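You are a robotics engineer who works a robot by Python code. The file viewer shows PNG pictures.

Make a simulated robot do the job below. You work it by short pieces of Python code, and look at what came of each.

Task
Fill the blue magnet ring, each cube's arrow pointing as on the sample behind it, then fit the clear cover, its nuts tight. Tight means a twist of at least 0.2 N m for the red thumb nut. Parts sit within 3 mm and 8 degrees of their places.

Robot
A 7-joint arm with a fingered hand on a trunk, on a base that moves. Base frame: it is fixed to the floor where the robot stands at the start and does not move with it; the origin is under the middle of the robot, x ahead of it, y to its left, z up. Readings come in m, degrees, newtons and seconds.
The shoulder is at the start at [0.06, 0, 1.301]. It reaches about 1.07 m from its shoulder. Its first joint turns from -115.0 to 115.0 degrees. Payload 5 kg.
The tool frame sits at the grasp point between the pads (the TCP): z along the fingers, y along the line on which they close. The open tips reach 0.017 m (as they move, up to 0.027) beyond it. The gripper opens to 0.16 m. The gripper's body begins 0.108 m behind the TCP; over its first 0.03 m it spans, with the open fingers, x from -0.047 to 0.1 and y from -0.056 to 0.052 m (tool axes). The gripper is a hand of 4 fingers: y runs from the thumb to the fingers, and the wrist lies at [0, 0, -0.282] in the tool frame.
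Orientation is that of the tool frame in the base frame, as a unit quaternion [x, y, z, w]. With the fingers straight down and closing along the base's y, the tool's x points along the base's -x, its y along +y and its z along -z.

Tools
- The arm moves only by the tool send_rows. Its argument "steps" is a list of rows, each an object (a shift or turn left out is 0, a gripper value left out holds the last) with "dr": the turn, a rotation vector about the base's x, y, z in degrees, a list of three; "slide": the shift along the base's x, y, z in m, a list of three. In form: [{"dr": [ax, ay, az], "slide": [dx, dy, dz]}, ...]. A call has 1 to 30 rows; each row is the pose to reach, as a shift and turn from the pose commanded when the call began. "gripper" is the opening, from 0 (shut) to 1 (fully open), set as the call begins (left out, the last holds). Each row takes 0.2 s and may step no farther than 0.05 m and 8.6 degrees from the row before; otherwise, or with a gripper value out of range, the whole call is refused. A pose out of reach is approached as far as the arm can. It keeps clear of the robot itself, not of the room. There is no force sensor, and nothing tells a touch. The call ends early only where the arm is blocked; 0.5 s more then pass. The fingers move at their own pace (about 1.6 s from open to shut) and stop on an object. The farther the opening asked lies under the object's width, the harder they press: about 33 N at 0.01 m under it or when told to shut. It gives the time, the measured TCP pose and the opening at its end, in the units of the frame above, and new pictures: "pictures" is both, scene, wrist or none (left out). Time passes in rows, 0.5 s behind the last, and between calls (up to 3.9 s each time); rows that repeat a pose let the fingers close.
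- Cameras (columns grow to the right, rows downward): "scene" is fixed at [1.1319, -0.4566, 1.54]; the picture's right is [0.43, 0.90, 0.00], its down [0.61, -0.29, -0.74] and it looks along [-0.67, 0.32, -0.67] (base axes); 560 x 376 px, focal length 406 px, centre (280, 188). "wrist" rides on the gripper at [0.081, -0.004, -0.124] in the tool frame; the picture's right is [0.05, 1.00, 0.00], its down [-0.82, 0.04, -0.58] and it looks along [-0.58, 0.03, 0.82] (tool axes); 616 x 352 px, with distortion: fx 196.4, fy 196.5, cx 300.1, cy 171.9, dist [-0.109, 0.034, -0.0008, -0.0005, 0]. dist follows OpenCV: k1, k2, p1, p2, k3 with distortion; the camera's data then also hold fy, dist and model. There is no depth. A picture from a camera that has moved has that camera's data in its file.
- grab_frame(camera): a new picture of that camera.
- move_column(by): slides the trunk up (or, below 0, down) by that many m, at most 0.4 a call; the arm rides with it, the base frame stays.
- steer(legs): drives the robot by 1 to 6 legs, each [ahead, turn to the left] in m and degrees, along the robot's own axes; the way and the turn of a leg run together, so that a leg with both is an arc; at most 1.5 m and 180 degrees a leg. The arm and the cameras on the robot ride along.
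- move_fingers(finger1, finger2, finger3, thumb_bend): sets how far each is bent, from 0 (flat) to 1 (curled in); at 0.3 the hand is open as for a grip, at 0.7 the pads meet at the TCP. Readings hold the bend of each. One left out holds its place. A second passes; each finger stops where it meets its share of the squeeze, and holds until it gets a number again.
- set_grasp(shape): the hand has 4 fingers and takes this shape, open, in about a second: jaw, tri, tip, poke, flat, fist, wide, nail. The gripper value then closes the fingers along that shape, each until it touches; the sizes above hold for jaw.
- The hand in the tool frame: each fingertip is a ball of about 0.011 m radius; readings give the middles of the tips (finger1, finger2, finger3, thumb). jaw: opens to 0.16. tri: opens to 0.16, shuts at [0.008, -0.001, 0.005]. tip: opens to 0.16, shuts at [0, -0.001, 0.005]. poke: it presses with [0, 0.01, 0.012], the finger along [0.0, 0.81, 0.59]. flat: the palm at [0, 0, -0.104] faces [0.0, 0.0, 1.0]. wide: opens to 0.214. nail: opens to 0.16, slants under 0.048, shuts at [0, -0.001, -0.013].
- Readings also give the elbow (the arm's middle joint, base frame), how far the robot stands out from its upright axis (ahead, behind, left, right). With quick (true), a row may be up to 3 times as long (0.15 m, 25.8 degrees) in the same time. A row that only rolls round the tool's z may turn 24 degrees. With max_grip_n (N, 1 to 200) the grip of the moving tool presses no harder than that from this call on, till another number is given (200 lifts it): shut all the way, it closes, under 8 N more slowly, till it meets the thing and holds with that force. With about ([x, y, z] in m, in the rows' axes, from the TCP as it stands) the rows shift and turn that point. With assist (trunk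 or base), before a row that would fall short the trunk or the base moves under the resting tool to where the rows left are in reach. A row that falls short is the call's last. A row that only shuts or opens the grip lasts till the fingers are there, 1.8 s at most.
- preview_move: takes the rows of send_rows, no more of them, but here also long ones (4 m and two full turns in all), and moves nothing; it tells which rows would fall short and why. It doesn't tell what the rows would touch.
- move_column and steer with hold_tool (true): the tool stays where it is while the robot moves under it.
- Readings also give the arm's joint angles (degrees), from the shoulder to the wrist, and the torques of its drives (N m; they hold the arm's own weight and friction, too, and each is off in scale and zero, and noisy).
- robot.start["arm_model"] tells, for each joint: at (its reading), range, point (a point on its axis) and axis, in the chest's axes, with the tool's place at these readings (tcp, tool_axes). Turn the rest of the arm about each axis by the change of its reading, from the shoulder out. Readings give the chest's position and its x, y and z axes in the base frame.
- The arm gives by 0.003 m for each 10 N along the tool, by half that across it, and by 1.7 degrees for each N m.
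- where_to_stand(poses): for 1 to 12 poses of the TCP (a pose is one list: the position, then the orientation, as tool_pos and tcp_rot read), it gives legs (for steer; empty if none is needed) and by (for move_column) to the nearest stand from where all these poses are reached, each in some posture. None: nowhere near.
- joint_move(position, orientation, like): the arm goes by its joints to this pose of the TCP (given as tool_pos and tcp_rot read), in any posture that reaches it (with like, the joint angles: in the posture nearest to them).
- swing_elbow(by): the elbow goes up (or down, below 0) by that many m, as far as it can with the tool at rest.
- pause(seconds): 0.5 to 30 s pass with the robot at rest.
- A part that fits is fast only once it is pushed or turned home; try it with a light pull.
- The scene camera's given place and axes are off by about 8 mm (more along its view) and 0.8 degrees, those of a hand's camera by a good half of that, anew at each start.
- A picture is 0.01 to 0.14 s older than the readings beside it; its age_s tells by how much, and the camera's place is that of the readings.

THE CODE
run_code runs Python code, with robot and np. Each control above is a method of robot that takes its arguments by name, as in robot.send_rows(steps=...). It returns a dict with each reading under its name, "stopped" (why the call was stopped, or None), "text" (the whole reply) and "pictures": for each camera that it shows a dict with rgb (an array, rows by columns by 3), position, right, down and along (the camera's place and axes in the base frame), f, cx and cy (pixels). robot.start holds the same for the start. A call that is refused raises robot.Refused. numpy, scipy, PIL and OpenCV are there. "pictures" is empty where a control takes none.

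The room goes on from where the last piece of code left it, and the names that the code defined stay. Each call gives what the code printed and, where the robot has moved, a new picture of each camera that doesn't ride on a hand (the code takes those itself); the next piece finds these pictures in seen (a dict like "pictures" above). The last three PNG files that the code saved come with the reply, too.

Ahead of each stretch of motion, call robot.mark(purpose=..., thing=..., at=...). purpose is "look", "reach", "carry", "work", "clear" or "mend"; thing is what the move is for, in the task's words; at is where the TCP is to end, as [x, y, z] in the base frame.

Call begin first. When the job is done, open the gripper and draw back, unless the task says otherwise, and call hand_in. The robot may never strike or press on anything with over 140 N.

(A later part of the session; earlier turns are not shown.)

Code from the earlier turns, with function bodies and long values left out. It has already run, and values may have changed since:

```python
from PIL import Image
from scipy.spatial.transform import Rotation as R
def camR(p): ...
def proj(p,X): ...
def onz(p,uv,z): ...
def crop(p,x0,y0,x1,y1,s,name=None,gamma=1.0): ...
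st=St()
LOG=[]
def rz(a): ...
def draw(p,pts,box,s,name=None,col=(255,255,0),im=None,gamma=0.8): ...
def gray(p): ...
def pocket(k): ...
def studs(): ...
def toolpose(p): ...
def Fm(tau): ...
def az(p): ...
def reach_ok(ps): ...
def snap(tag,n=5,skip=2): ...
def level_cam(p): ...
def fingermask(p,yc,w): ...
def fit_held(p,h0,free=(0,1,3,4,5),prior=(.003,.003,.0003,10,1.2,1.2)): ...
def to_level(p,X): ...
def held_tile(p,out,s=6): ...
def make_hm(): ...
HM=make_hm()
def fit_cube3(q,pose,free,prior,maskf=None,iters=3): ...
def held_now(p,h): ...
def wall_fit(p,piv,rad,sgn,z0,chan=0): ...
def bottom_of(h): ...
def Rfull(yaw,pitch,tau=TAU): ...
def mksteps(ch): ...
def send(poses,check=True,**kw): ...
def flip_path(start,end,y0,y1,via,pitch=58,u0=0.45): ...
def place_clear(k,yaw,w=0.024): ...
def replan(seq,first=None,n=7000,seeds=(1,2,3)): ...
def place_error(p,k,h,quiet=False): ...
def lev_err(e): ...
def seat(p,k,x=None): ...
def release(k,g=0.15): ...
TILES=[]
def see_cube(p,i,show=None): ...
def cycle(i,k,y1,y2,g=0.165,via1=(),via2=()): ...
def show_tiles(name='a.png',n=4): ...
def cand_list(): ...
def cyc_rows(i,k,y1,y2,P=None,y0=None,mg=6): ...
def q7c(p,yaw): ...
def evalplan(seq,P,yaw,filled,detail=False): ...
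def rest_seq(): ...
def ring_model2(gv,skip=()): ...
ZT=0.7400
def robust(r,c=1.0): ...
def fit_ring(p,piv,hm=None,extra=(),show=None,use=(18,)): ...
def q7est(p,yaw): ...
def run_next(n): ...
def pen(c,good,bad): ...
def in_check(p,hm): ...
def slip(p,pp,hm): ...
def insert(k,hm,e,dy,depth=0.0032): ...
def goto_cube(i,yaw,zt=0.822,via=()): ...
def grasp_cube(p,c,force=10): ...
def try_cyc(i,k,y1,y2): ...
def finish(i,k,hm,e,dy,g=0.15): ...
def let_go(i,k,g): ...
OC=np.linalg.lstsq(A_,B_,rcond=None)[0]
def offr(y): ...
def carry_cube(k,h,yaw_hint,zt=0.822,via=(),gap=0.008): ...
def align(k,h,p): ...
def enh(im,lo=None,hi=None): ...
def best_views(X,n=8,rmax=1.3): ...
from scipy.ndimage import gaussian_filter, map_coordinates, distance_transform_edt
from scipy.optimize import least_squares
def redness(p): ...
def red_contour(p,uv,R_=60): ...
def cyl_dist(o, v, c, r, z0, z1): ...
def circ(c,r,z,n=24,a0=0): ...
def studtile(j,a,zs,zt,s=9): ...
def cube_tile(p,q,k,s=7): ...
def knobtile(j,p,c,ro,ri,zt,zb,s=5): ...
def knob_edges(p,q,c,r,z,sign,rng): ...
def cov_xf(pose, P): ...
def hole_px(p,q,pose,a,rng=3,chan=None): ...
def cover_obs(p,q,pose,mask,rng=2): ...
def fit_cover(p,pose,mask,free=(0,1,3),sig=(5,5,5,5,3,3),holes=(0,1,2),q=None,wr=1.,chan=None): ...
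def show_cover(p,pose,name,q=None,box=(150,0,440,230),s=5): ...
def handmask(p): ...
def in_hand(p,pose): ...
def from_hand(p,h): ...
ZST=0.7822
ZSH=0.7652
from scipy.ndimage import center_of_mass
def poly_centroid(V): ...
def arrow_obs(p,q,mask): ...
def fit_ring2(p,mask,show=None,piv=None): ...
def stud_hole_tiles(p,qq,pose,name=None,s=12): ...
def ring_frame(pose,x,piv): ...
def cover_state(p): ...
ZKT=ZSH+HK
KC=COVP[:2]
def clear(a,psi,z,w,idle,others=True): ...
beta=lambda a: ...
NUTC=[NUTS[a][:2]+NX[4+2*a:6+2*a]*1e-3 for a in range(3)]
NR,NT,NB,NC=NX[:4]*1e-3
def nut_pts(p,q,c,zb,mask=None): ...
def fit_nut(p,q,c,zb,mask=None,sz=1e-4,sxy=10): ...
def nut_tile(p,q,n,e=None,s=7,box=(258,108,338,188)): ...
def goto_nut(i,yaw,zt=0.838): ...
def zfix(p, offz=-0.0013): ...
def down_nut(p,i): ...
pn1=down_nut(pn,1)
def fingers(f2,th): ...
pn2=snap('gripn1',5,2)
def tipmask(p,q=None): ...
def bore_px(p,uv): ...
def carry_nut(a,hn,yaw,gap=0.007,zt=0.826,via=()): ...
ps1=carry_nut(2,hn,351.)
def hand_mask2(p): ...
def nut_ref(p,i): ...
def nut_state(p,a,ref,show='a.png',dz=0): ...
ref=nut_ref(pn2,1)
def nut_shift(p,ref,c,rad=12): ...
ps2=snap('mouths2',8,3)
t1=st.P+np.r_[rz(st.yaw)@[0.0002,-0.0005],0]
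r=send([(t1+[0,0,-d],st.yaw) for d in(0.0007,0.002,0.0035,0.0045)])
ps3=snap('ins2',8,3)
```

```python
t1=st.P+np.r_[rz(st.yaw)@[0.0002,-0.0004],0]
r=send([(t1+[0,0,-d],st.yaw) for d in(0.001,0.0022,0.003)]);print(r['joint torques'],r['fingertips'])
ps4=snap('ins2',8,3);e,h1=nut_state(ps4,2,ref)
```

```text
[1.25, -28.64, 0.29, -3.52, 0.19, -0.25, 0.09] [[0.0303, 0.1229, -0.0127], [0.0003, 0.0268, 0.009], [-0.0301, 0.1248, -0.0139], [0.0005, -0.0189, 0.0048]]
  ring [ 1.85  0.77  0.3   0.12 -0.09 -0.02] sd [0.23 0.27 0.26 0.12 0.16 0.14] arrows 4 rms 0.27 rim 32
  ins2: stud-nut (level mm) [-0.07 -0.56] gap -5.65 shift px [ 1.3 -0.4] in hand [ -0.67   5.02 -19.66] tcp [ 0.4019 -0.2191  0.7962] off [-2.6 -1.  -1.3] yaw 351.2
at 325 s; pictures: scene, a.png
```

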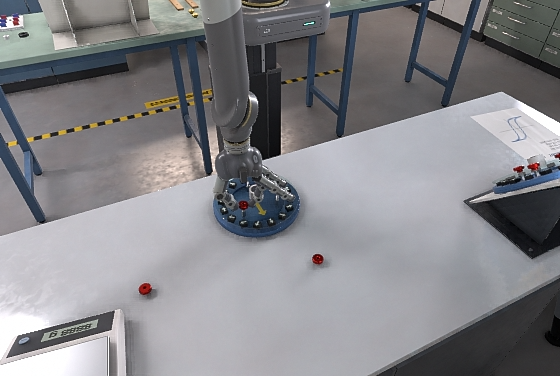

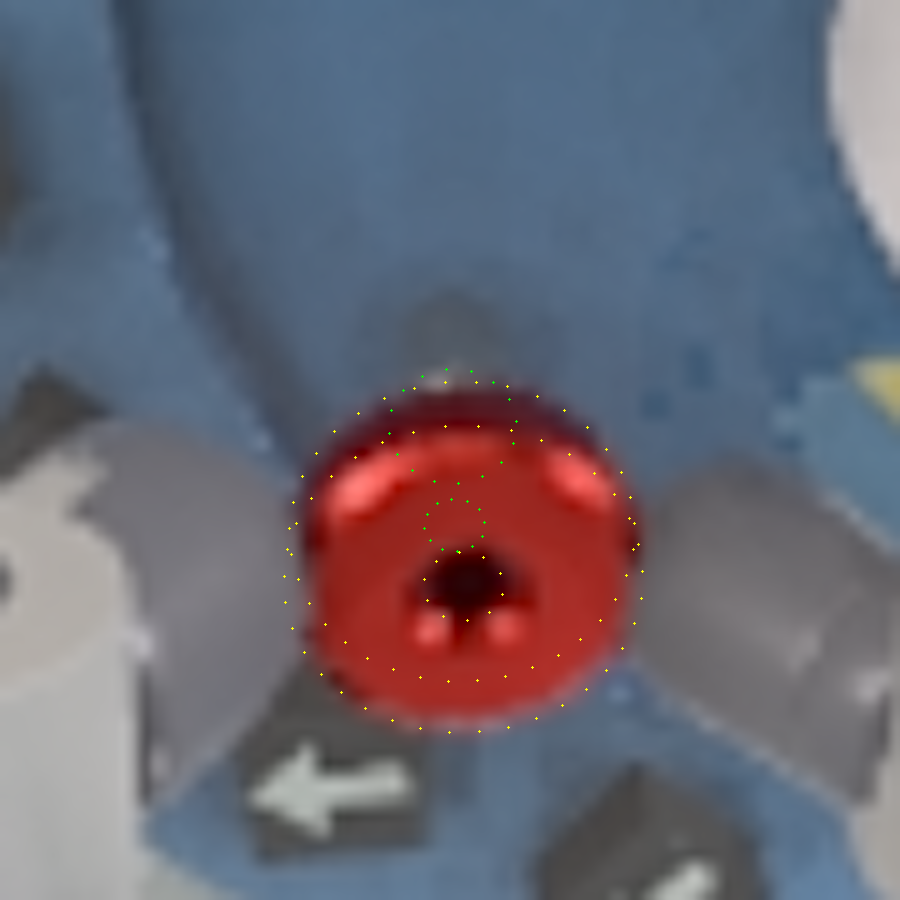

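```python
t1=st.P+np.r_[rz(st.yaw)@[0.0,-0.0003],0]
r=send([(t1+[0,0,-d],st.yaw) for d in(0.001,0.0022,0.003)]);print(r['joint torques'],r['fingertips'])
ps5=snap('ins2',8,3);e,h1=nut_state(ps5,2,ref)
```

```text
[1.18, -28.63, 0.39, -3.4, 0.23, -0.22, 0.07] [[0.0303, 0.1229, -0.0127], [0.0004, 0.0268, 0.008], [-0.0301, 0.1248, -0.0139], [0.0005, -0.0189, 0.0048]]
  ring [ 1.65  0.68  0.49  0.05 -0.07 -0.06] sd [0.23 0.27 0.27 0.12 0.16 0.14] arrows 4 rms 0.31 rim 32
  ins2: stud-nut (level mm) [0.12 0.38] gap -8.30 shift px [ 1.23 -0.51] in hand [ -0.77   4.95 -19.66] tcp [ 0.4017 -0.22    0.7936] off [-2.8 -1.6 -1. ] yaw 351.2
at 325 s; pictures: scene, a.png
```

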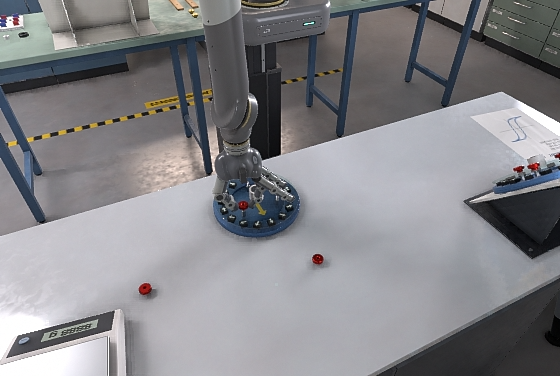

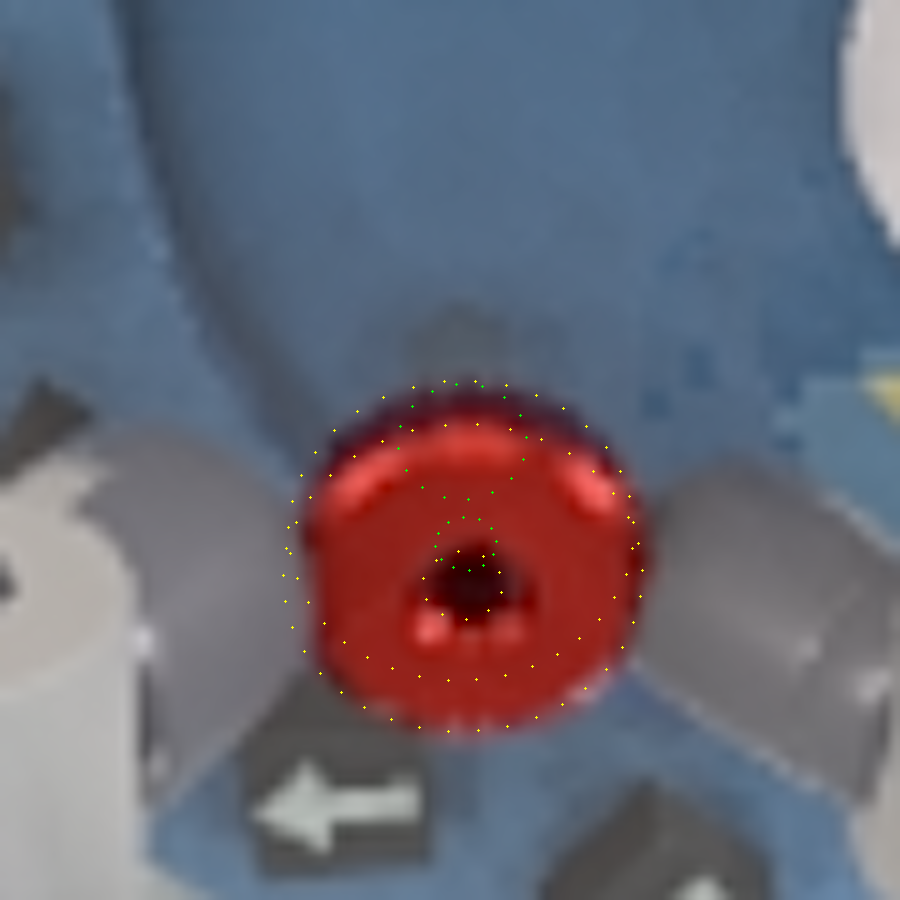

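```python
t1=st.P.copy()
r=send([(t1+[0,0,-d],st.yaw) for d in(0.001,0.002,0.0025)]);print(r['joint torques'],r['fingertips'])
ps6=snap('ins2',8,3);e,h1=nut_state(ps6,2,ref)
```

```text
[1.4, -26.35, -0.19, -2.89, 0.21, -0.16, 0.03] [[0.0303, 0.1229, -0.0127], [0.0004, 0.0268, 0.008], [-0.0301, 0.1248, -0.0139], [0.0005, -0.0189, 0.0048]]
  ring [ 1.18  0.58  0.81  0.07 -0.01 -0.06] sd [0.22 0.25 0.26 0.11 0.15 0.14] arrows 5 rms 0.30 rim 32
  ins2: stud-nut (level mm) [-0.73  0.28] gap -9.64 shift px [1.33 0.16] in hand [ -0.16   5.07 -19.66] tcp [ 0.4019 -0.22    0.7922] off [-2.5 -1.6  0.2] yaw 351.1
at 326 s; pictures: scene, a.png
```

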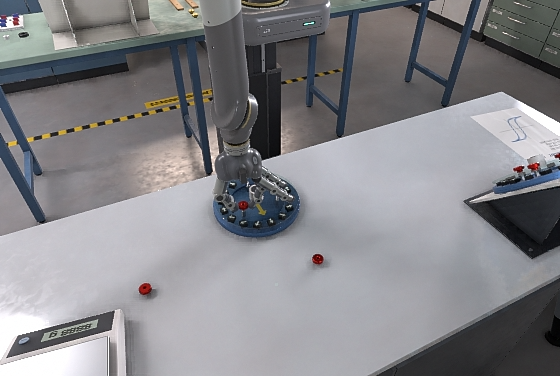

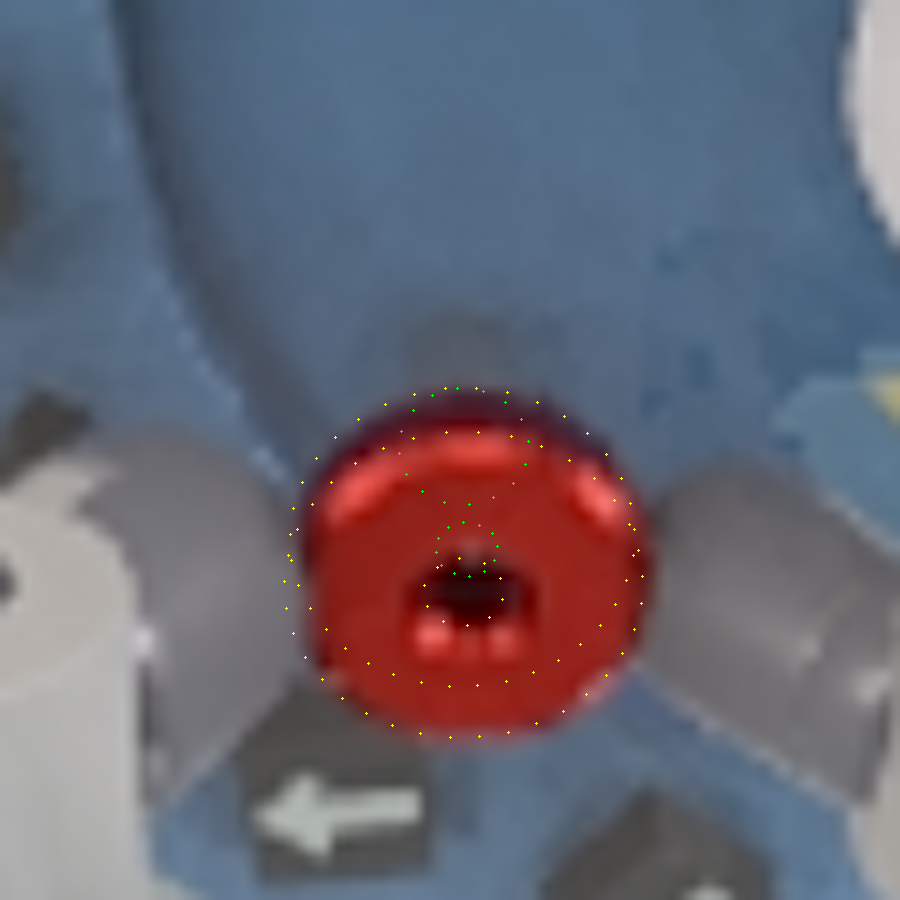

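```python
print(OC*1e3)
def turn_about(h,y1,dz=0,step=8.4):
    P0_,y0=st.P.copy(),st.yaw;n=int(np.ceil(abs(y1-y0)/step))+1;u=np.arange(1,n+1)/n
    w=np.minimum(1,np.minimum(np.arange(n)+0.6,n-np.arange(n)-0.4)/1.0);u=np.cumsum(w)/w.sum()
    return [(P0_+np.r_[(rz(y0)-rz(y))@h[:2],dz*f]-(offr(y)-offr(y0))*[1,1,0],y) for f,y in zip(u,y0+(y1-y0)*u)]
robot.mark(purpose='work',thing='red thumb nut (screw it down clockwise)',at=[float(studs()[2][0]),float(studs()[2][1]),0.79])
ps=turn_about(np.array([-0.0005,0.0052]),254.,dz=0.0);print(np.round(np.diff([st.yaw]+[p[1] for p in ps]),1))
r=send(ps);print(r['joint torques'],r['fingertips'],r['joint angles'])
ps7=snap('turn2',8,3);e,h1=nut_state(ps7,2,ref);crop(ps7,100,0,500,280,4,'b.png',gamma=0.8)
```

```text
[[-2.0388 -1.2605 -1.5327]
 [-1.0369 -0.1547 -0.0374]
 [-0.0005 -0.7066 -0.2043]]
[-4.8 -8.  -8.  -8.  -8.  -8.  -8.  -8.  -8.  -8.  -8.  -8.  -4.8]
[1.71, -27.47, 0.38, -2.08, 0.11, 0.16, 0.03] [[0.0303, 0.1229, -0.0127], [0.0004, 0.026, 0.0085], [-0.0301, 0.1248, -0.0139], [0.0005, -0.0189, 0.0048]] [32.2, 56.1, 0.0, 121.4, -0.6, 2.9, -17.1]
  ring [ 0.76  0.53 -0.45  0.01 -0.03 -0.08] sd [0.29 0.24 0.26 0.14 0.14 0.17] arrows 3 rms 0.23 rim 35
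  turn2: stud-nut (level mm) [-1.19  0.46] gap -10.53 shift px [0.48 1.59] in hand [  1.15   4.45 -19.67] tcp [ 0.3972 -0.2134  0.7913] off [-1.1 -0.4 -0.7] yaw 254.0
at 329 s; pictures: scene, a.png, b.png
```

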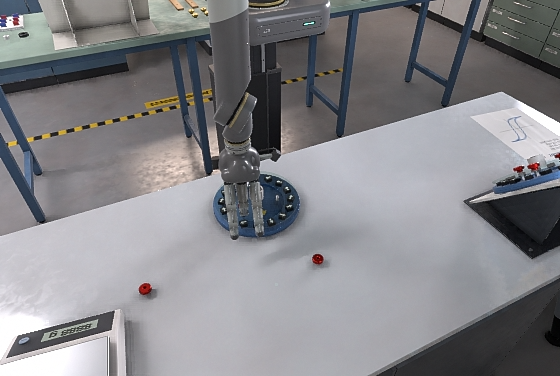

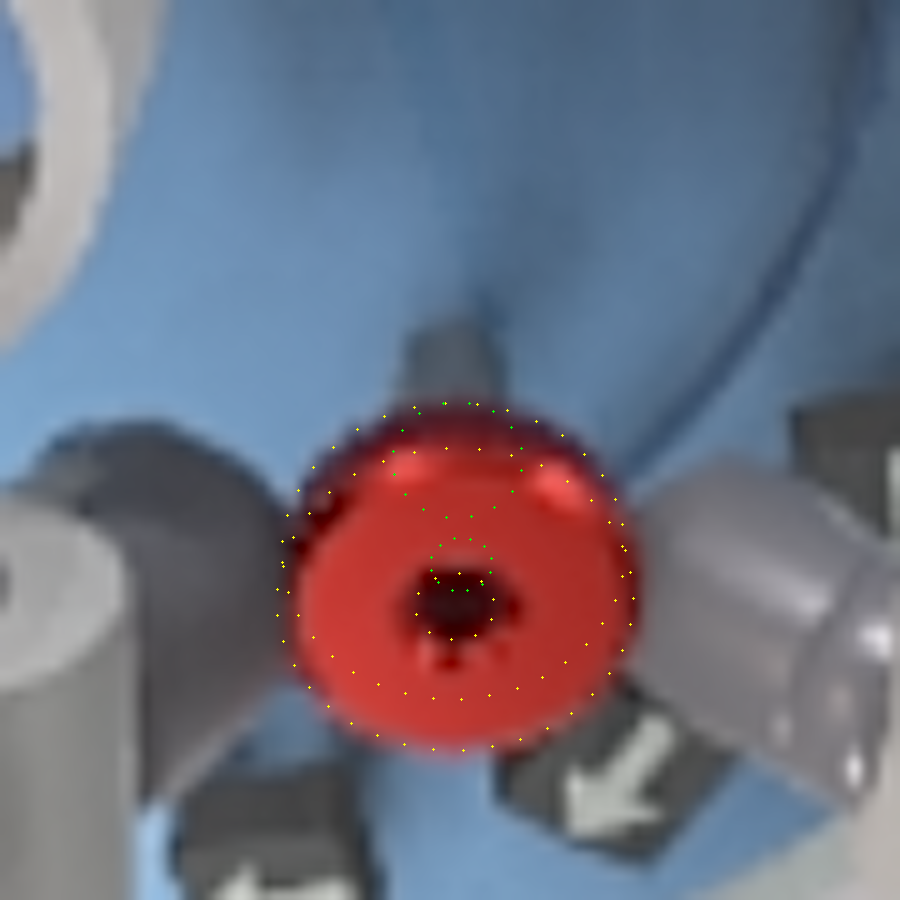

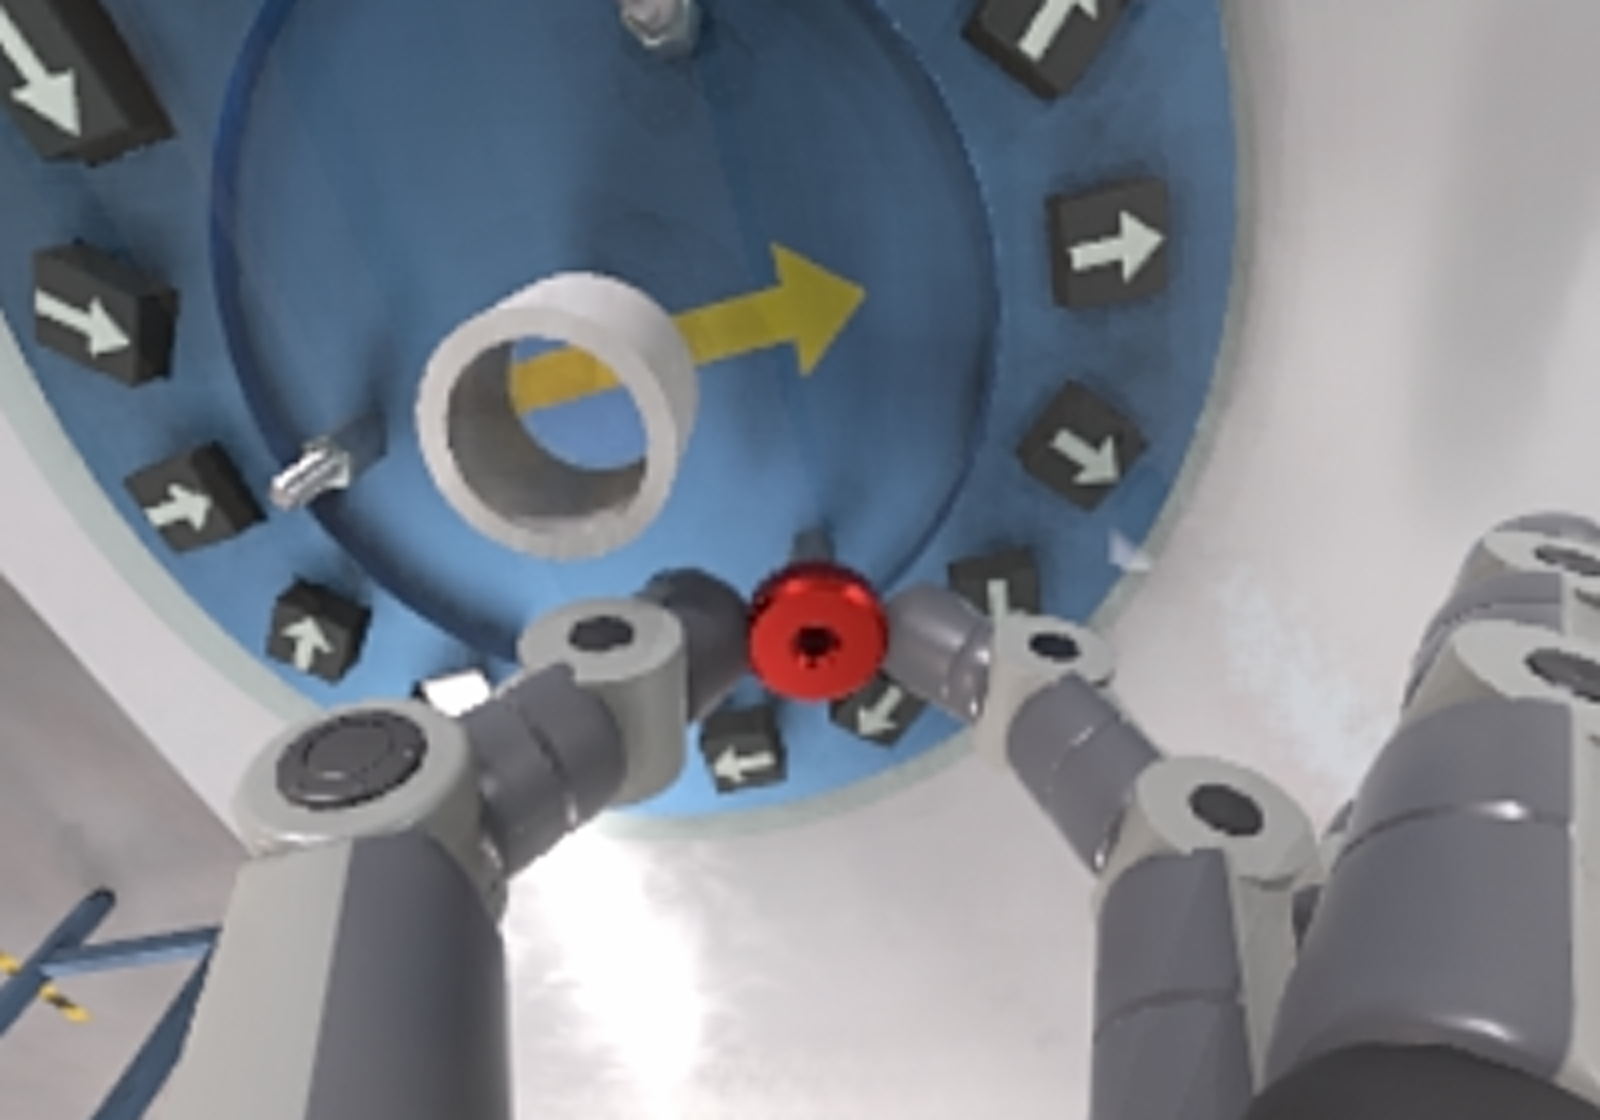

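```python
def roll(y1,P1=None,**kw):
    y0,P0_=st.yaw,st.P.copy();n=int(np.ceil(abs(y1-y0)/22.5))+1;w=np.ones(n);w[0]=w[-1]=0.5;u=np.cumsum(w)/w.sum()
    P1=P0_ if P1 is None else np.array(P1);ps=[(P0_+(P1-P0_)*f,y0+(y1-y0)*f) for f in u]
    if np.linalg.norm(P1-P0_)>1e-9: kw['quick']=True
    return send(ps,**kw)
def nut_height(p,a,z0=0.787,show=None):
    # nut on the stud's axis: its top from the silhouette, in the ring's frame
    piv=np.r_[studs()[a],ZST];x,q=fit_ring2(p,hand_mask2(p),piv=piv);P,y,M=toolpose(p)
    Mx=R.from_rotvec([x[4],x[5],x[3]],degrees=True).as_matrix();Pr=Mx.T@(P-piv-x[:3]*1e-3)+piv;y-=x[3]
    n,rms,e=fit_nut(p,q,studs()[a],z0-NT,tipmask(p,q));d=rz(-y)@(n[:2]-studs()[a]);v=np.r_[n[:2],n[2]+0.011]-q['position'];k=(rz(-y)@v[:2])[0]/-v[2]
    top=z0+d[0]/k;r=p['read']
    print('  %s t %.1f yaw %.1f: nut top %.2f side %.2f rms %.2f | tcp-stud'%(p['tag'],r['time'],y,top*1e3,d[1]*1e3,rms),np.round((Pr[:2]-studs()[a])*1e3,1),'z %.1f'%(Pr[2]*1e3),'tips',r['fingertips'][1][1:],r['fingertips'][3][1:],'tq',r['joint torques'])
    p['q']=q;p['Pr']=Pr;im=nut_tile(p,q,np.r_[studs()[a],top-NT],e,s=6,box=(253,113,343,193));TILES.append(im);return top
TILES.clear()
nut_height(ps6,2);nut_height(ps7,2)
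AX=np.r_[studs()[2]+[0.0017,0.0013],0.7925]
fingers(0.59,0.612);pa=snap('open',5,2);nut_height(pa,2)
r=roll(356.,AX,max_grip_n=12);pb=snap('back',5,2);nut_height(pb,2)
Image.fromarray(np.hstack(TILES)).save('a.png');crop(pb,180,40,440,240,5,'b.png',gamma=0.8)
```

```text
ring [ 1.18  0.58  0.81  0.07 -0.01 -0.06] sd [0.22 0.25 0.26 0.11 0.15 0.14] arrows 5 rms 0.30 rim 32
  ins2 t 326.0 yaw 351.1: nut top 788.66 side 0.29 rms 0.44 | tcp-stud [ 0.1 -5.3] z 792.2 tips [0.0268, 0.008] [-0.0189, 0.0048] tq [1.4, -26.35, -0.19, -2.89, 0.21, -0.16, 0.03]
  ring [ 0.76  0.53 -0.45  0.01 -0.03 -0.08] sd [0.29 0.24 0.26 0.14 0.14 0.17] arrows 3 rms 0.23 rim 35
  turn2 t 329.0 yaw 254.0: nut top 788.09 side -0.26 rms 0.58 | tcp-stud [-4.7  1.3] z 791.3 tips [0.026, 0.0085] [-0.0189, 0.0048] tq [1.71, -27.47, 0.38, -2.08, 0.11, 0.16, 0.03]
  ring [ 0.95  0.41 -0.43  0.12  0.01 -0.07] sd [0.29 0.24 0.26 0.14 0.14 0.17] arrows 3 rms 0.24 rim 36
  open t 330.3 yaw 253.9: nut top 787.48 side -0.52 rms 0.43 | tcp-stud [-4.5  1.4] z 791.4 tips [0.0298, 0.0081] [-0.0311, 0.0043] tq [1.93, -26.49, 0.27, -1.8, 0.2, 0.07, 0.04]
  ring [0.89 1.48 1.09 0.03 0.02 0.04] sd [0.23 0.25 0.26 0.13 0.15 0.14] arrows 4 rms 0.22 rim 33
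  back t 332.0 yaw 356.5: nut top 787.81 side 0.46 rms 0.43 | tcp-stud [-0.7  0.5] z 791.9 tips [0.0281, 0.0075] [-0.0311, 0.0043] tq [2.26, -27.86, 0.12, -2.08, 0.14, -0.03, 0.04]
at 332 s; pictures: scene, b.png
```

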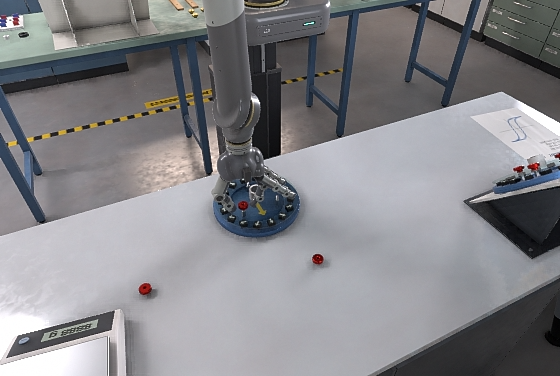

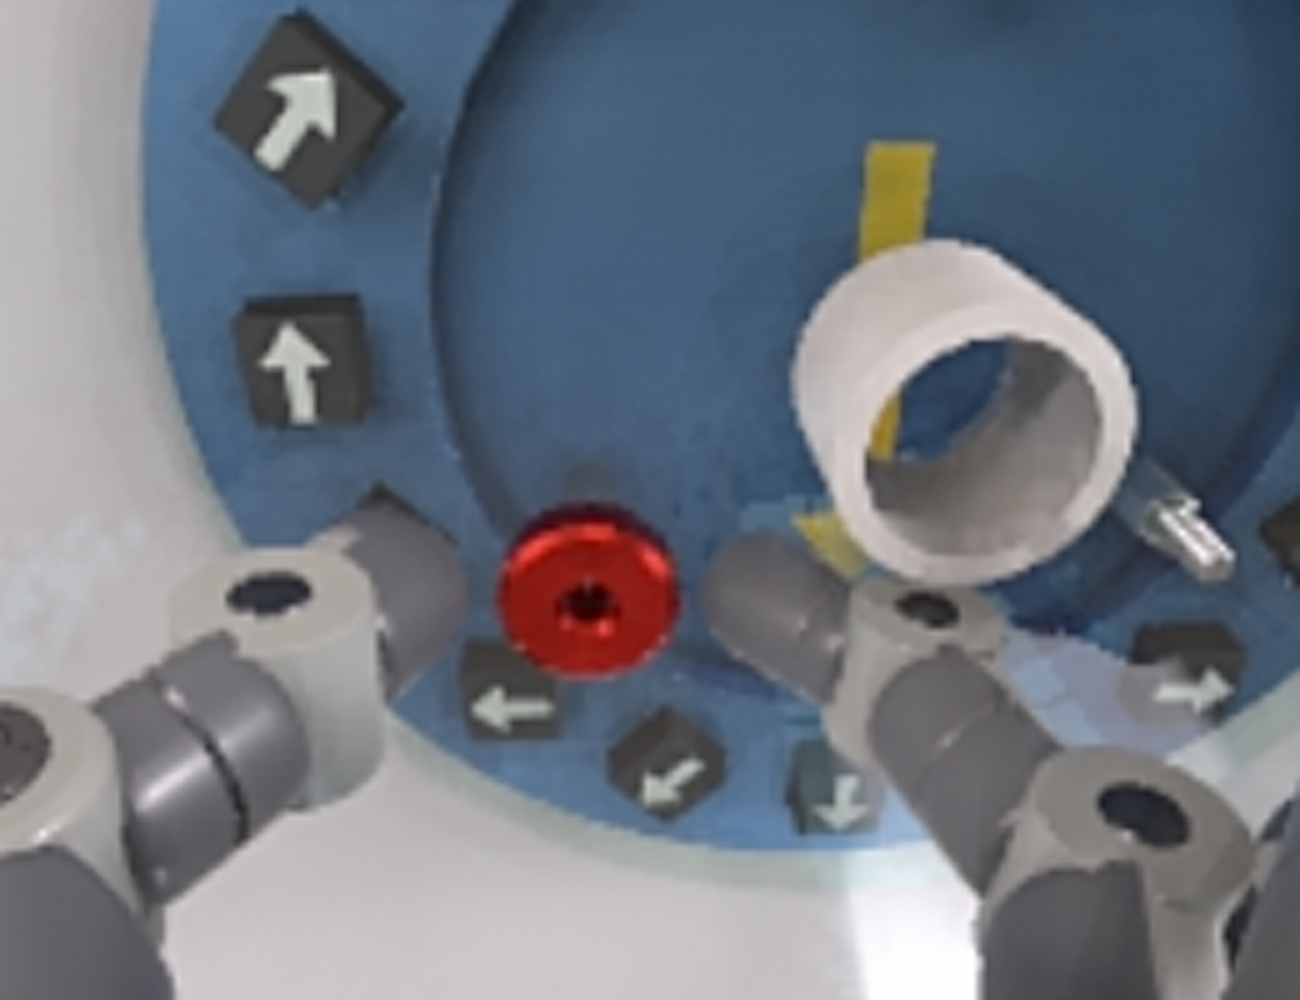

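```python
print(pa['read']['bend'],pb['read']['bend'])
TILES.clear()
r=fingers(0.665,0.655);print(r['bend']);pa=snap('shut',5,2);nut_height(pa,2)
r=roll(250.);print(r['bend']);pb=snap('turn',5,2);nut_height(pb,2)
Image.fromarray(np.hstack(TILES)).save('a.png');crop(pb,180,40,440,240,5,'b.png',gamma=0.8)
```

```text
[0.02, 0.6, 0.0, 0.61] [0.02, 0.61, 0.0, 0.61]
[0.02, 0.64, 0.0, 0.65]
  ring [ 2.78  0.51  0.35  0.12 -0.06 -0.04] sd [0.23 0.25 0.26 0.13 0.16 0.14] arrows 4 rms 0.25 rim 32
  shut t 333.1 yaw 356.1: nut top 788.26 side -0.11 rms 0.37 | tcp-stud [-1.3 -0.6] z 791.5 tips [0.0231, 0.007] [-0.0225, 0.0043] tq [1.86, -28.13, 2.31, -2.5, 0.16, -0.07, -0.01]
[0.02, 0.64, 0.0, 0.65]
  ring [ 0.71 -1.17  1.62  0.1  -0.01 -0.06] sd [0.27 0.22 0.26 0.11 0.13 0.16] arrows 4 rms 0.26 rim 36
  turn t 334.7 yaw 249.5: nut top 788.45 side -0.12 rms 0.59 | tcp-stud [-0.7  1.6] z 791.1 tips [0.0231, 0.007] [-0.0222, 0.0031] tq [-0.25, -30.5, 1.36, -5.34, 0.3, -0.77, 0.07]
at 335 s; pictures: scene, a.png, b.png
```

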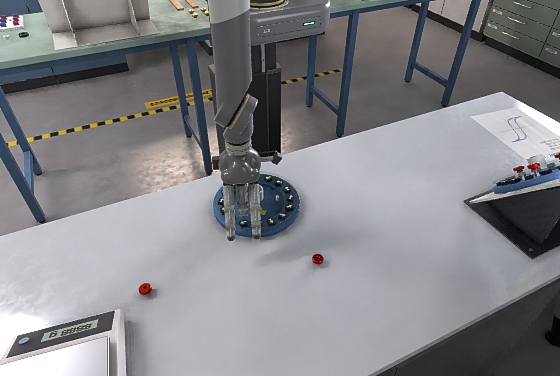

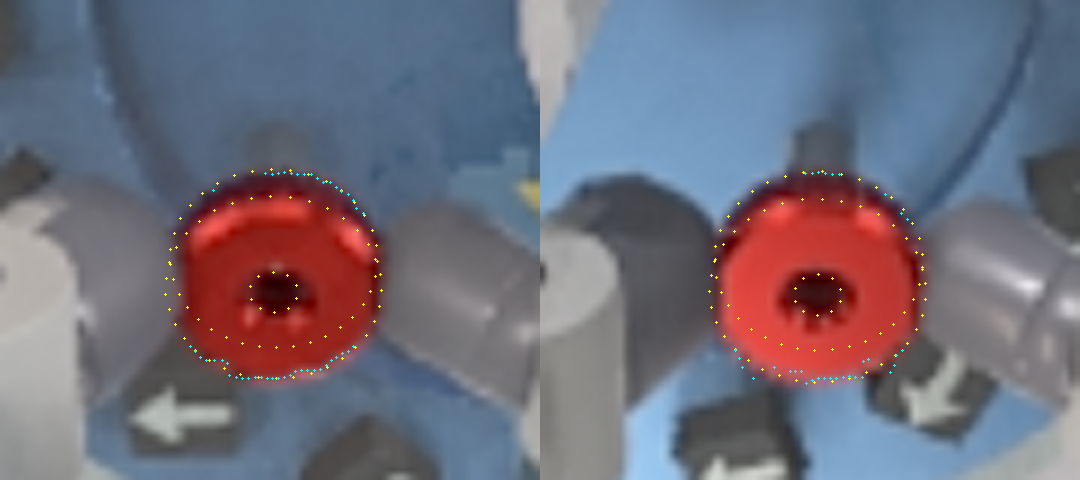

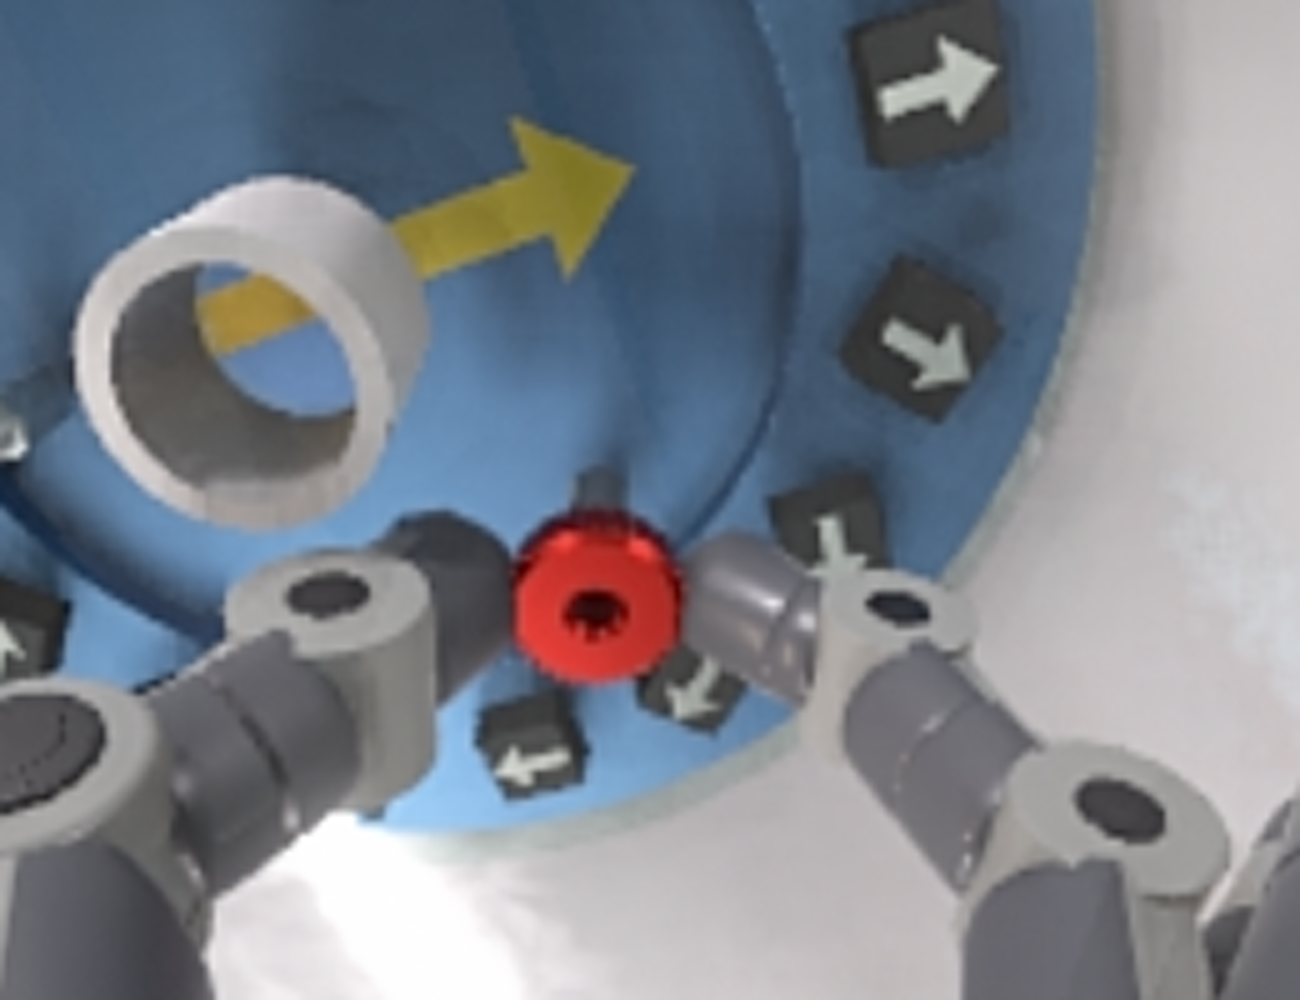

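```python
print(st.P,st.yaw,st.last['bend'],st.last['time'])
def bore_h(p,a,z0=0.787):
    q=p['q'];S_=studs()[a];uv=proj(q,np.r_[S_,z0])[0];G=gray(p)
    for it in range(3):
        u,v=int(round(uv[0])),int(round(uv[1]));s=G[v-8:v+9,u-8:u+9];yy,xx=np.mgrid[-8:9,-8:9];m=np.hypot(xx+u-uv[0],yy+v-uv[1])<7.5
        W=np.clip(np.median(s[m])*0.75-s,0,None)*m;c=center_of_mass(W);uv=np.array([c[1]+u-8,c[0]+v-8])
    zs=np.linspace(0.775,0.80,251);U=proj(q,np.c_[np.tile(S_,(251,1)),zs]);i=np.argmin(np.linalg.norm(U-uv,axis=1));return zs[i],uv-U[i]
for p in LOG[-9:]:
    if 'q' in p: z,d=bore_h(p,2);print(p['tag'],round(p['cmd'][1]),'bore z %.1f'%(z*1e3),np.round(d,2),'tcp z %.1f'%(p['Pr'][2]*1e3),p['read']['joint torques'])
```

```text
[ 0.4036 -0.2134  0.7925] 250.0 [0.02, 0.64, 0.0, 0.65] 334.7
ins2 351 bore z 793.4 [1.22 0.  ] tcp z 799.0 [0.66, -28.67, 0.35, -2.74, 0.16, -0.1, 0.08]
ins2 351 bore z 791.3 [ 1.23 -0.06] tcp z 796.2 [1.25, -28.64, 0.29, -3.52, 0.19, -0.25, 0.09]
ins2 351 bore z 788.3 [0.47 0.01] tcp z 793.6 [1.18, -28.63, 0.39, -3.4, 0.23, -0.22, 0.07]
ins2 351 bore z 788.5 [ 0.41 -0.02] tcp z 792.2 [1.4, -26.35, -0.19, -2.89, 0.21, -0.16, 0.03]
turn2 254 bore z 788.0 [-0.27 -0.02] tcp z 791.3 [1.71, -27.47, 0.38, -2.08, 0.11, 0.16, 0.03]
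open 254 bore z 787.9 [-0.25 -0.02] tcp z 791.4 [1.93, -26.49, 0.27, -1.8, 0.2, 0.07, 0.04]
back 356 bore z 788.0 [0.44 0.04] tcp z 791.9 [2.26, -27.86, 0.12, -2.08, 0.14, -0.03, 0.04]
shut 356 bore z 788.3 [0.92 0.03] tcp z 791.5 [1.86, -28.13, 2.31, -2.5, 0.16, -0.07, -0.01]
turn 250 bore z 787.9 [-0.17 -0.03] tcp z 791.1 [-0.25, -30.5, 1.36, -5.34, 0.3, -0.77, 0.07]
at 335 s; pictures: none, as the robot has not moved
```

```python
def quiet(f,*a,**k):
    import io,contextlib
    with contextlib.redirect_stdout(io.StringIO()): return f(*a,**k)
HIST={0:[],1:[],2:[]};TURNED={0:0,1:0,2:97+106.}
def look(a,tag):
    p=snap(tag,5,2);top=quiet(nut_height,p,a);z,d=bore_h(p,a,top);r=p['read']
    print('%s t %.1f turned %.0f: top %.1f bore %.1f | tcp-stud'%(tag,r['time'],TURNED[a],top*1e3,z*1e3),np.round((p['Pr'][:2]-studs()[a])*1e3,1),'z %.1f'%(p['Pr'][2]*1e3),'tips',r['fingertips'][1][1],r['fingertips'][3][1],'tq',r['joint torques'])
    HIST[a].append((tag,TURNED[a],top,z,r['joint torques'][6]));return p,0.5*(top+z)
def stroke(a,AX,z,y0,y1,dz=-0.001,b=(0.665,0.655),force=12):
    fingers(0.595,0.612);roll(y0,np.r_[AX[:2],z],max_grip_n=force);p,h0=look(a,'back')
    fingers(*b);roll(y1,np.r_[AX[:2],z+dz]);TURNED[a]+=y0-y1;p,h=look(a,'turn');return p,h
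AX=studs()[2]+[0.0020,0.0009];TILES.clear()
for it in range(3):
    p,h=stroke(2,AX,0.7922,353.,250.)
    if abs(p['read']['joint torques'][6]-0.05)>0.15: break
Image.fromarray(np.hstack(TILES[:3]) if len(TILES)<6 else np.vstack([np.hstack(TILES[0::2]),np.hstack(TILES[1::2])])).save('a.png')
```

```text
back t 337.3 turned 203: top 787.8 bore 788.0 | tcp-stud [-0.5 -0.8] z 791.4 tips 0.0326 -0.0298 tq [0.85, -28.14, 0.88, -2.34, 0.32, -0.1, 0.14]
turn t 340.2 turned 306: top 787.7 bore 787.3 | tcp-stud [-0.1  0.8] z 790.2 tips 0.0212 -0.0229 tq [0.07, -28.62, 1.2, -4.3, 0.23, -0.67, 0.02]
back t 343.1 turned 306: top 787.5 bore 787.6 | tcp-stud [-0.9 -0.7] z 790.3 tips 0.032 -0.0311 tq [0.76, -28.0, 0.2, -2.5, 0.27, -0.11, 0.06]
turn t 346.0 turned 409: top 787.7 bore 787.7 | tcp-stud [0.4 0.3] z 790.8 tips 0.0234 -0.0235 tq [0.62, -29.11, 2.0, -3.79, 0.24, -0.77, 0.0]
back t 349.0 turned 409: top 786.6 bore 787.0 | tcp-stud [-0.3 -0.6] z 790.1 tips 0.032 -0.0313 tq [0.87, -27.99, 0.97, -2.16, 0.32, -0.16, 0.01]
turn t 351.9 turned 512: top 787.4 bore 787.5 | tcp-stud [-0.   0.8] z 790.8 tips 0.0213 -0.0229 tq [0.53, -28.64, 2.07, -3.93, 0.18, -0.7, 0.07]
at 352 s; pictures: scene, a.png
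```

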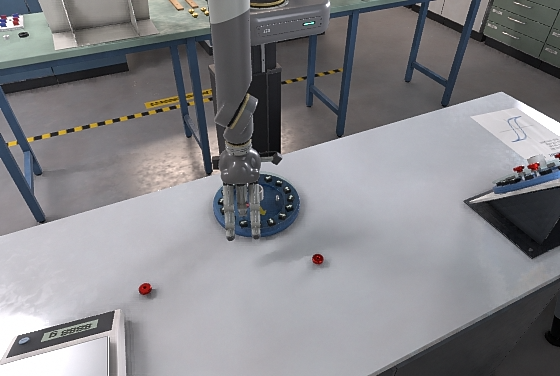

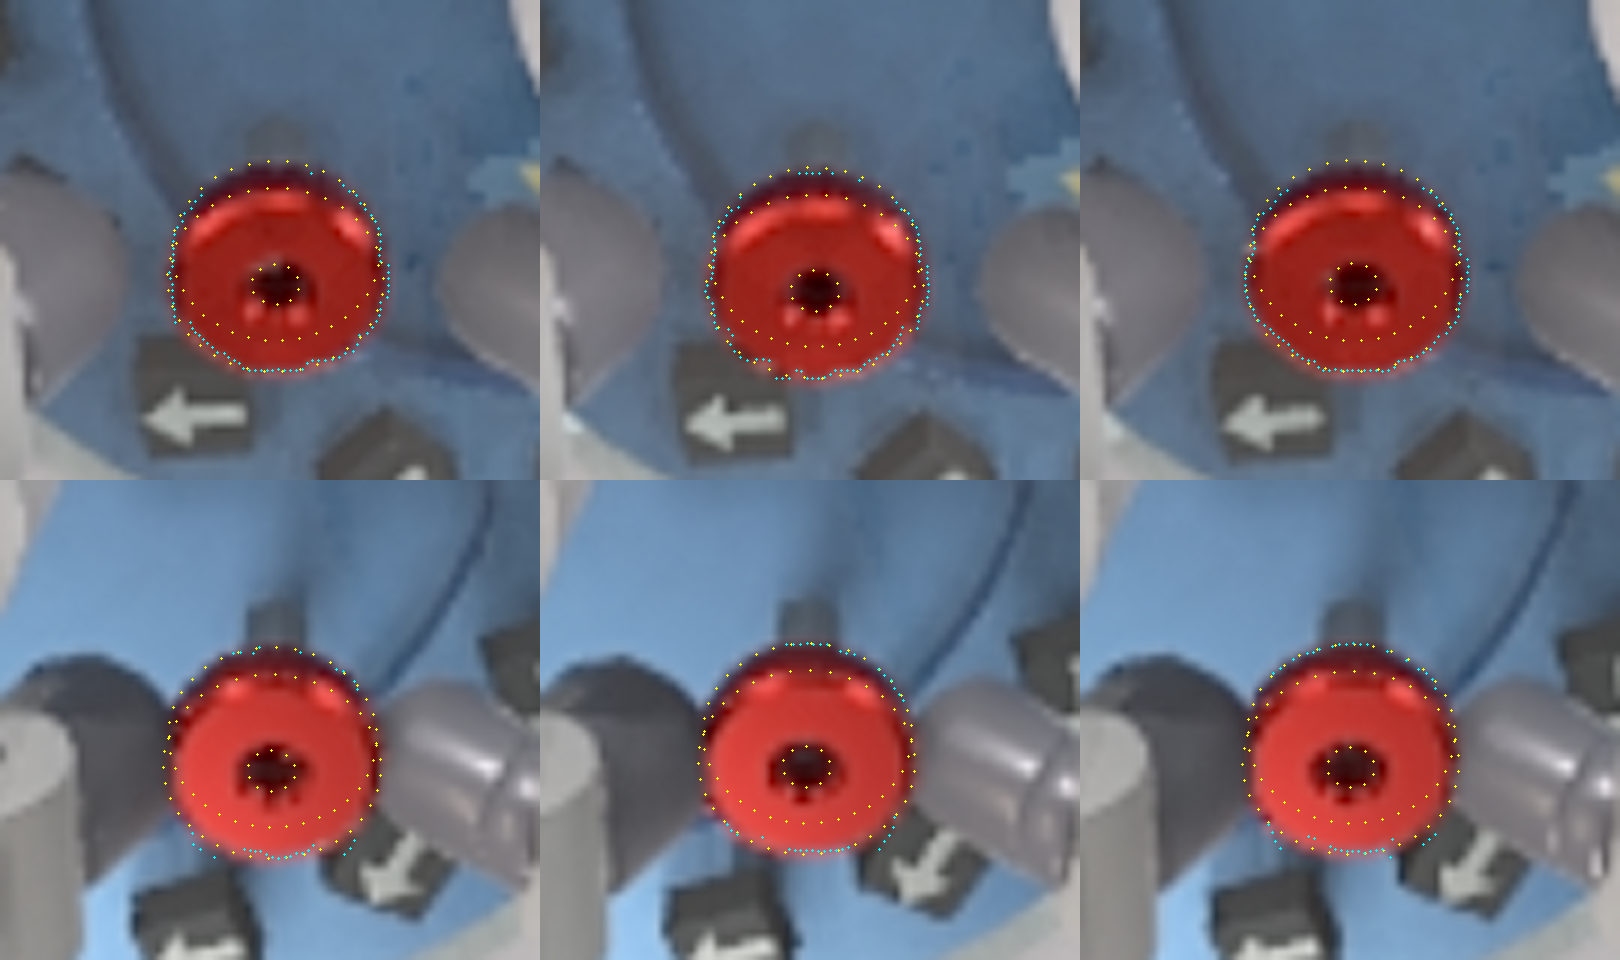

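```python
def patch_pts(p,q,c,z,rad,mask=None):
    uv=proj(q,np.r_[c,z])[0];R_=np.abs(proj(q,circ(c,rad,z,12))-uv).max()+1
    yy,xx=np.mgrid[int(uv[1]-R_):int(uv[1]+R_)+1,int(uv[0]-R_):int(uv[0]+R_)+1];U=np.c_[xx.ravel(),yy.ravel()].astype(float)
    U=U[(U[:,0]>4)&(U[:,0]<611)&(U[:,1]>4)&(U[:,1]<347)]
    if not len(U): return U,np.zeros((0,3))
    X=onz(q,U,z);d=np.linalg.norm(X[:,:2]-c,axis=1);ok=d<rad
    if mask is not None: ok&=mask[U[:,1].astype(int),U[:,0].astype(int)]==0
    return U[ok],X[ok]
def rel_height(p,ref,a,ztop):
    q=ref['q'];A=gaussian_filter(gray(ref),.7);B=gaussian_filter(gray(p),.7);hm=hand_mask2(ref);G=[]
    for k in range(16):
        d=(np.r_[pocket(k),0.7648]-q['position'])@camR(q)
        if d[2]<0.03 or np.hypot(d[0],d[1])/d[2]>1.3: continue
        U,X=patch_pts(ref,q,pocket(k),0.7648,0.0085,hm)
        if len(U)>80: G.append((U,X,0))
    U,X=patch_pts(ref,q,KC,ZKT,0.0205,HM);d=np.linalg.norm(X[:,:2]-KC,axis=1);G.append((U[d>0.0135],X[d>0.0135],0))
    U,X=patch_pts(ref,q,studs()[a],ztop,0.0075);G.append((U,X,1))
    from scipy.ndimage import spline_filter
    Bs=spline_filter(B);av=[A[U[:,1].astype(int),U[:,0].astype(int)] for U,X,n in G];piv=np.r_[studs()[a],ztop]
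    def f(y):
        M=R.from_rotvec(y[3:6],degrees=True).as_matrix();out=[]
        for (U,X,n),a_ in zip(G,av):
            X2=(X+[0,0,n*y[6]*1e-3]-piv)@M.T+piv+y[:3]*1e-3;uv=proj(p['q'],X2);b=map_coordinates(Bs,[uv[:,1],uv[:,0]],order=3,prefilter=False,mode='nearest')
            out.append((b-b.mean())/b.std()-(a_-a_.mean())/a_.std())
        return np.r_[np.concatenate(out),y[3:6]*2]
    o=least_squares(f,np.zeros(7),loss='soft_l1',f_scale=0.3,diff_step=None,x_scale=1.0,jac='3-point');return o.x[6]
for tag in('back','turn'):
    L=[p for p in LOG if p['tag']==tag and 'q' in p];print(tag,[round(rel_height(p,L[1],2,0.7878),2) for p in L])
```

```text
back [np.float64(0.13), np.float64(-0.0), np.float64(-0.4), np.float64(-0.73)]
turn [np.float64(0.53), np.float64(0.0), np.float64(-0.06), np.float64(-0.12)]
at 352 s; pictures: none, as the robot has not moved
```

```python
def run_down(a,AX,y0,y1,n,top0,turn0,zmin=0.7905):
    TILES.clear()
    for it in range(n):
        top=top0-(TURNED[a]-turn0)/360*0.001
        p,h=stroke(a,AX,max(zmin,top+0.0042),y0,y1,dz=-0.0005)
        if abs(p['read']['joint torques'][6]-0.05)>0.13: print('twist rose');break
    T=TILES[-6:];Image.fromarray(np.vstack([np.hstack(T[0::2]),np.hstack(T[1::2])])).save('a.png')
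run_down(2,AX,353.,250.,4,0.7871,512)
```

```text
back t 355.0 turned 512: top 786.5 bore 787.3 | tcp-stud [0.3 0.9] z 791.6 tips 0.0291 -0.0298 tq [2.17, -26.43, -0.36, -2.48, 0.15, 0.01, 0.07]
turn t 357.8 turned 615: top 786.3 bore 786.6 | tcp-stud [-0.5  0.5] z 789.0 tips 0.0227 -0.0232 tq [1.11, -29.8, 0.56, -4.15, 0.17, -0.54, 0.08]
back t 360.7 turned 615: top 786.9 bore 786.8 | tcp-stud [-0.5 -0.3] z 789.3 tips 0.0287 -0.0312 tq [2.03, -28.15, 1.03, -2.43, 0.07, 0.01, -0.02]
turn t 363.7 turned 718: top 787.0 bore 786.6 | tcp-stud [0.8 0.1] z 790.1 tips 0.0208 -0.0251 tq [1.02, -26.36, 0.44, -1.75, 0.2, 0.17, 0.04]
back t 366.7 turned 718: top 786.2 bore 787.8 | tcp-stud [-0.3 -0.5] z 790.3 tips 0.0334 -0.0307 tq [2.18, -26.93, 0.01, -2.26, 0.05, 0.19, -0.02]
turn t 369.7 turned 821: top 787.0 bore 786.8 | tcp-stud [0.5 0.3] z 789.2 tips 0.0286 -0.0234 tq [0.79, -29.59, 0.74, -3.96, 0.1, -0.79, 0.01]
back t 372.4 turned 821: top 785.8 bore 787.3 | tcp-stud [-0. -1.] z 789.3 tips 0.0321 -0.0309 tq [1.65, -27.81, 1.56, -1.97, 0.21, -0.03, 0.08]
turn t 375.3 turned 924: top 786.8 bore 786.8 | tcp-stud [-0.6  0.5] z 789.8 tips 0.0276 -0.0242 tq [1.32, -27.45, 0.71, -3.77, 0.22, -0.61, 0.1]
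at 375 s; pictures: scene, a.png
```

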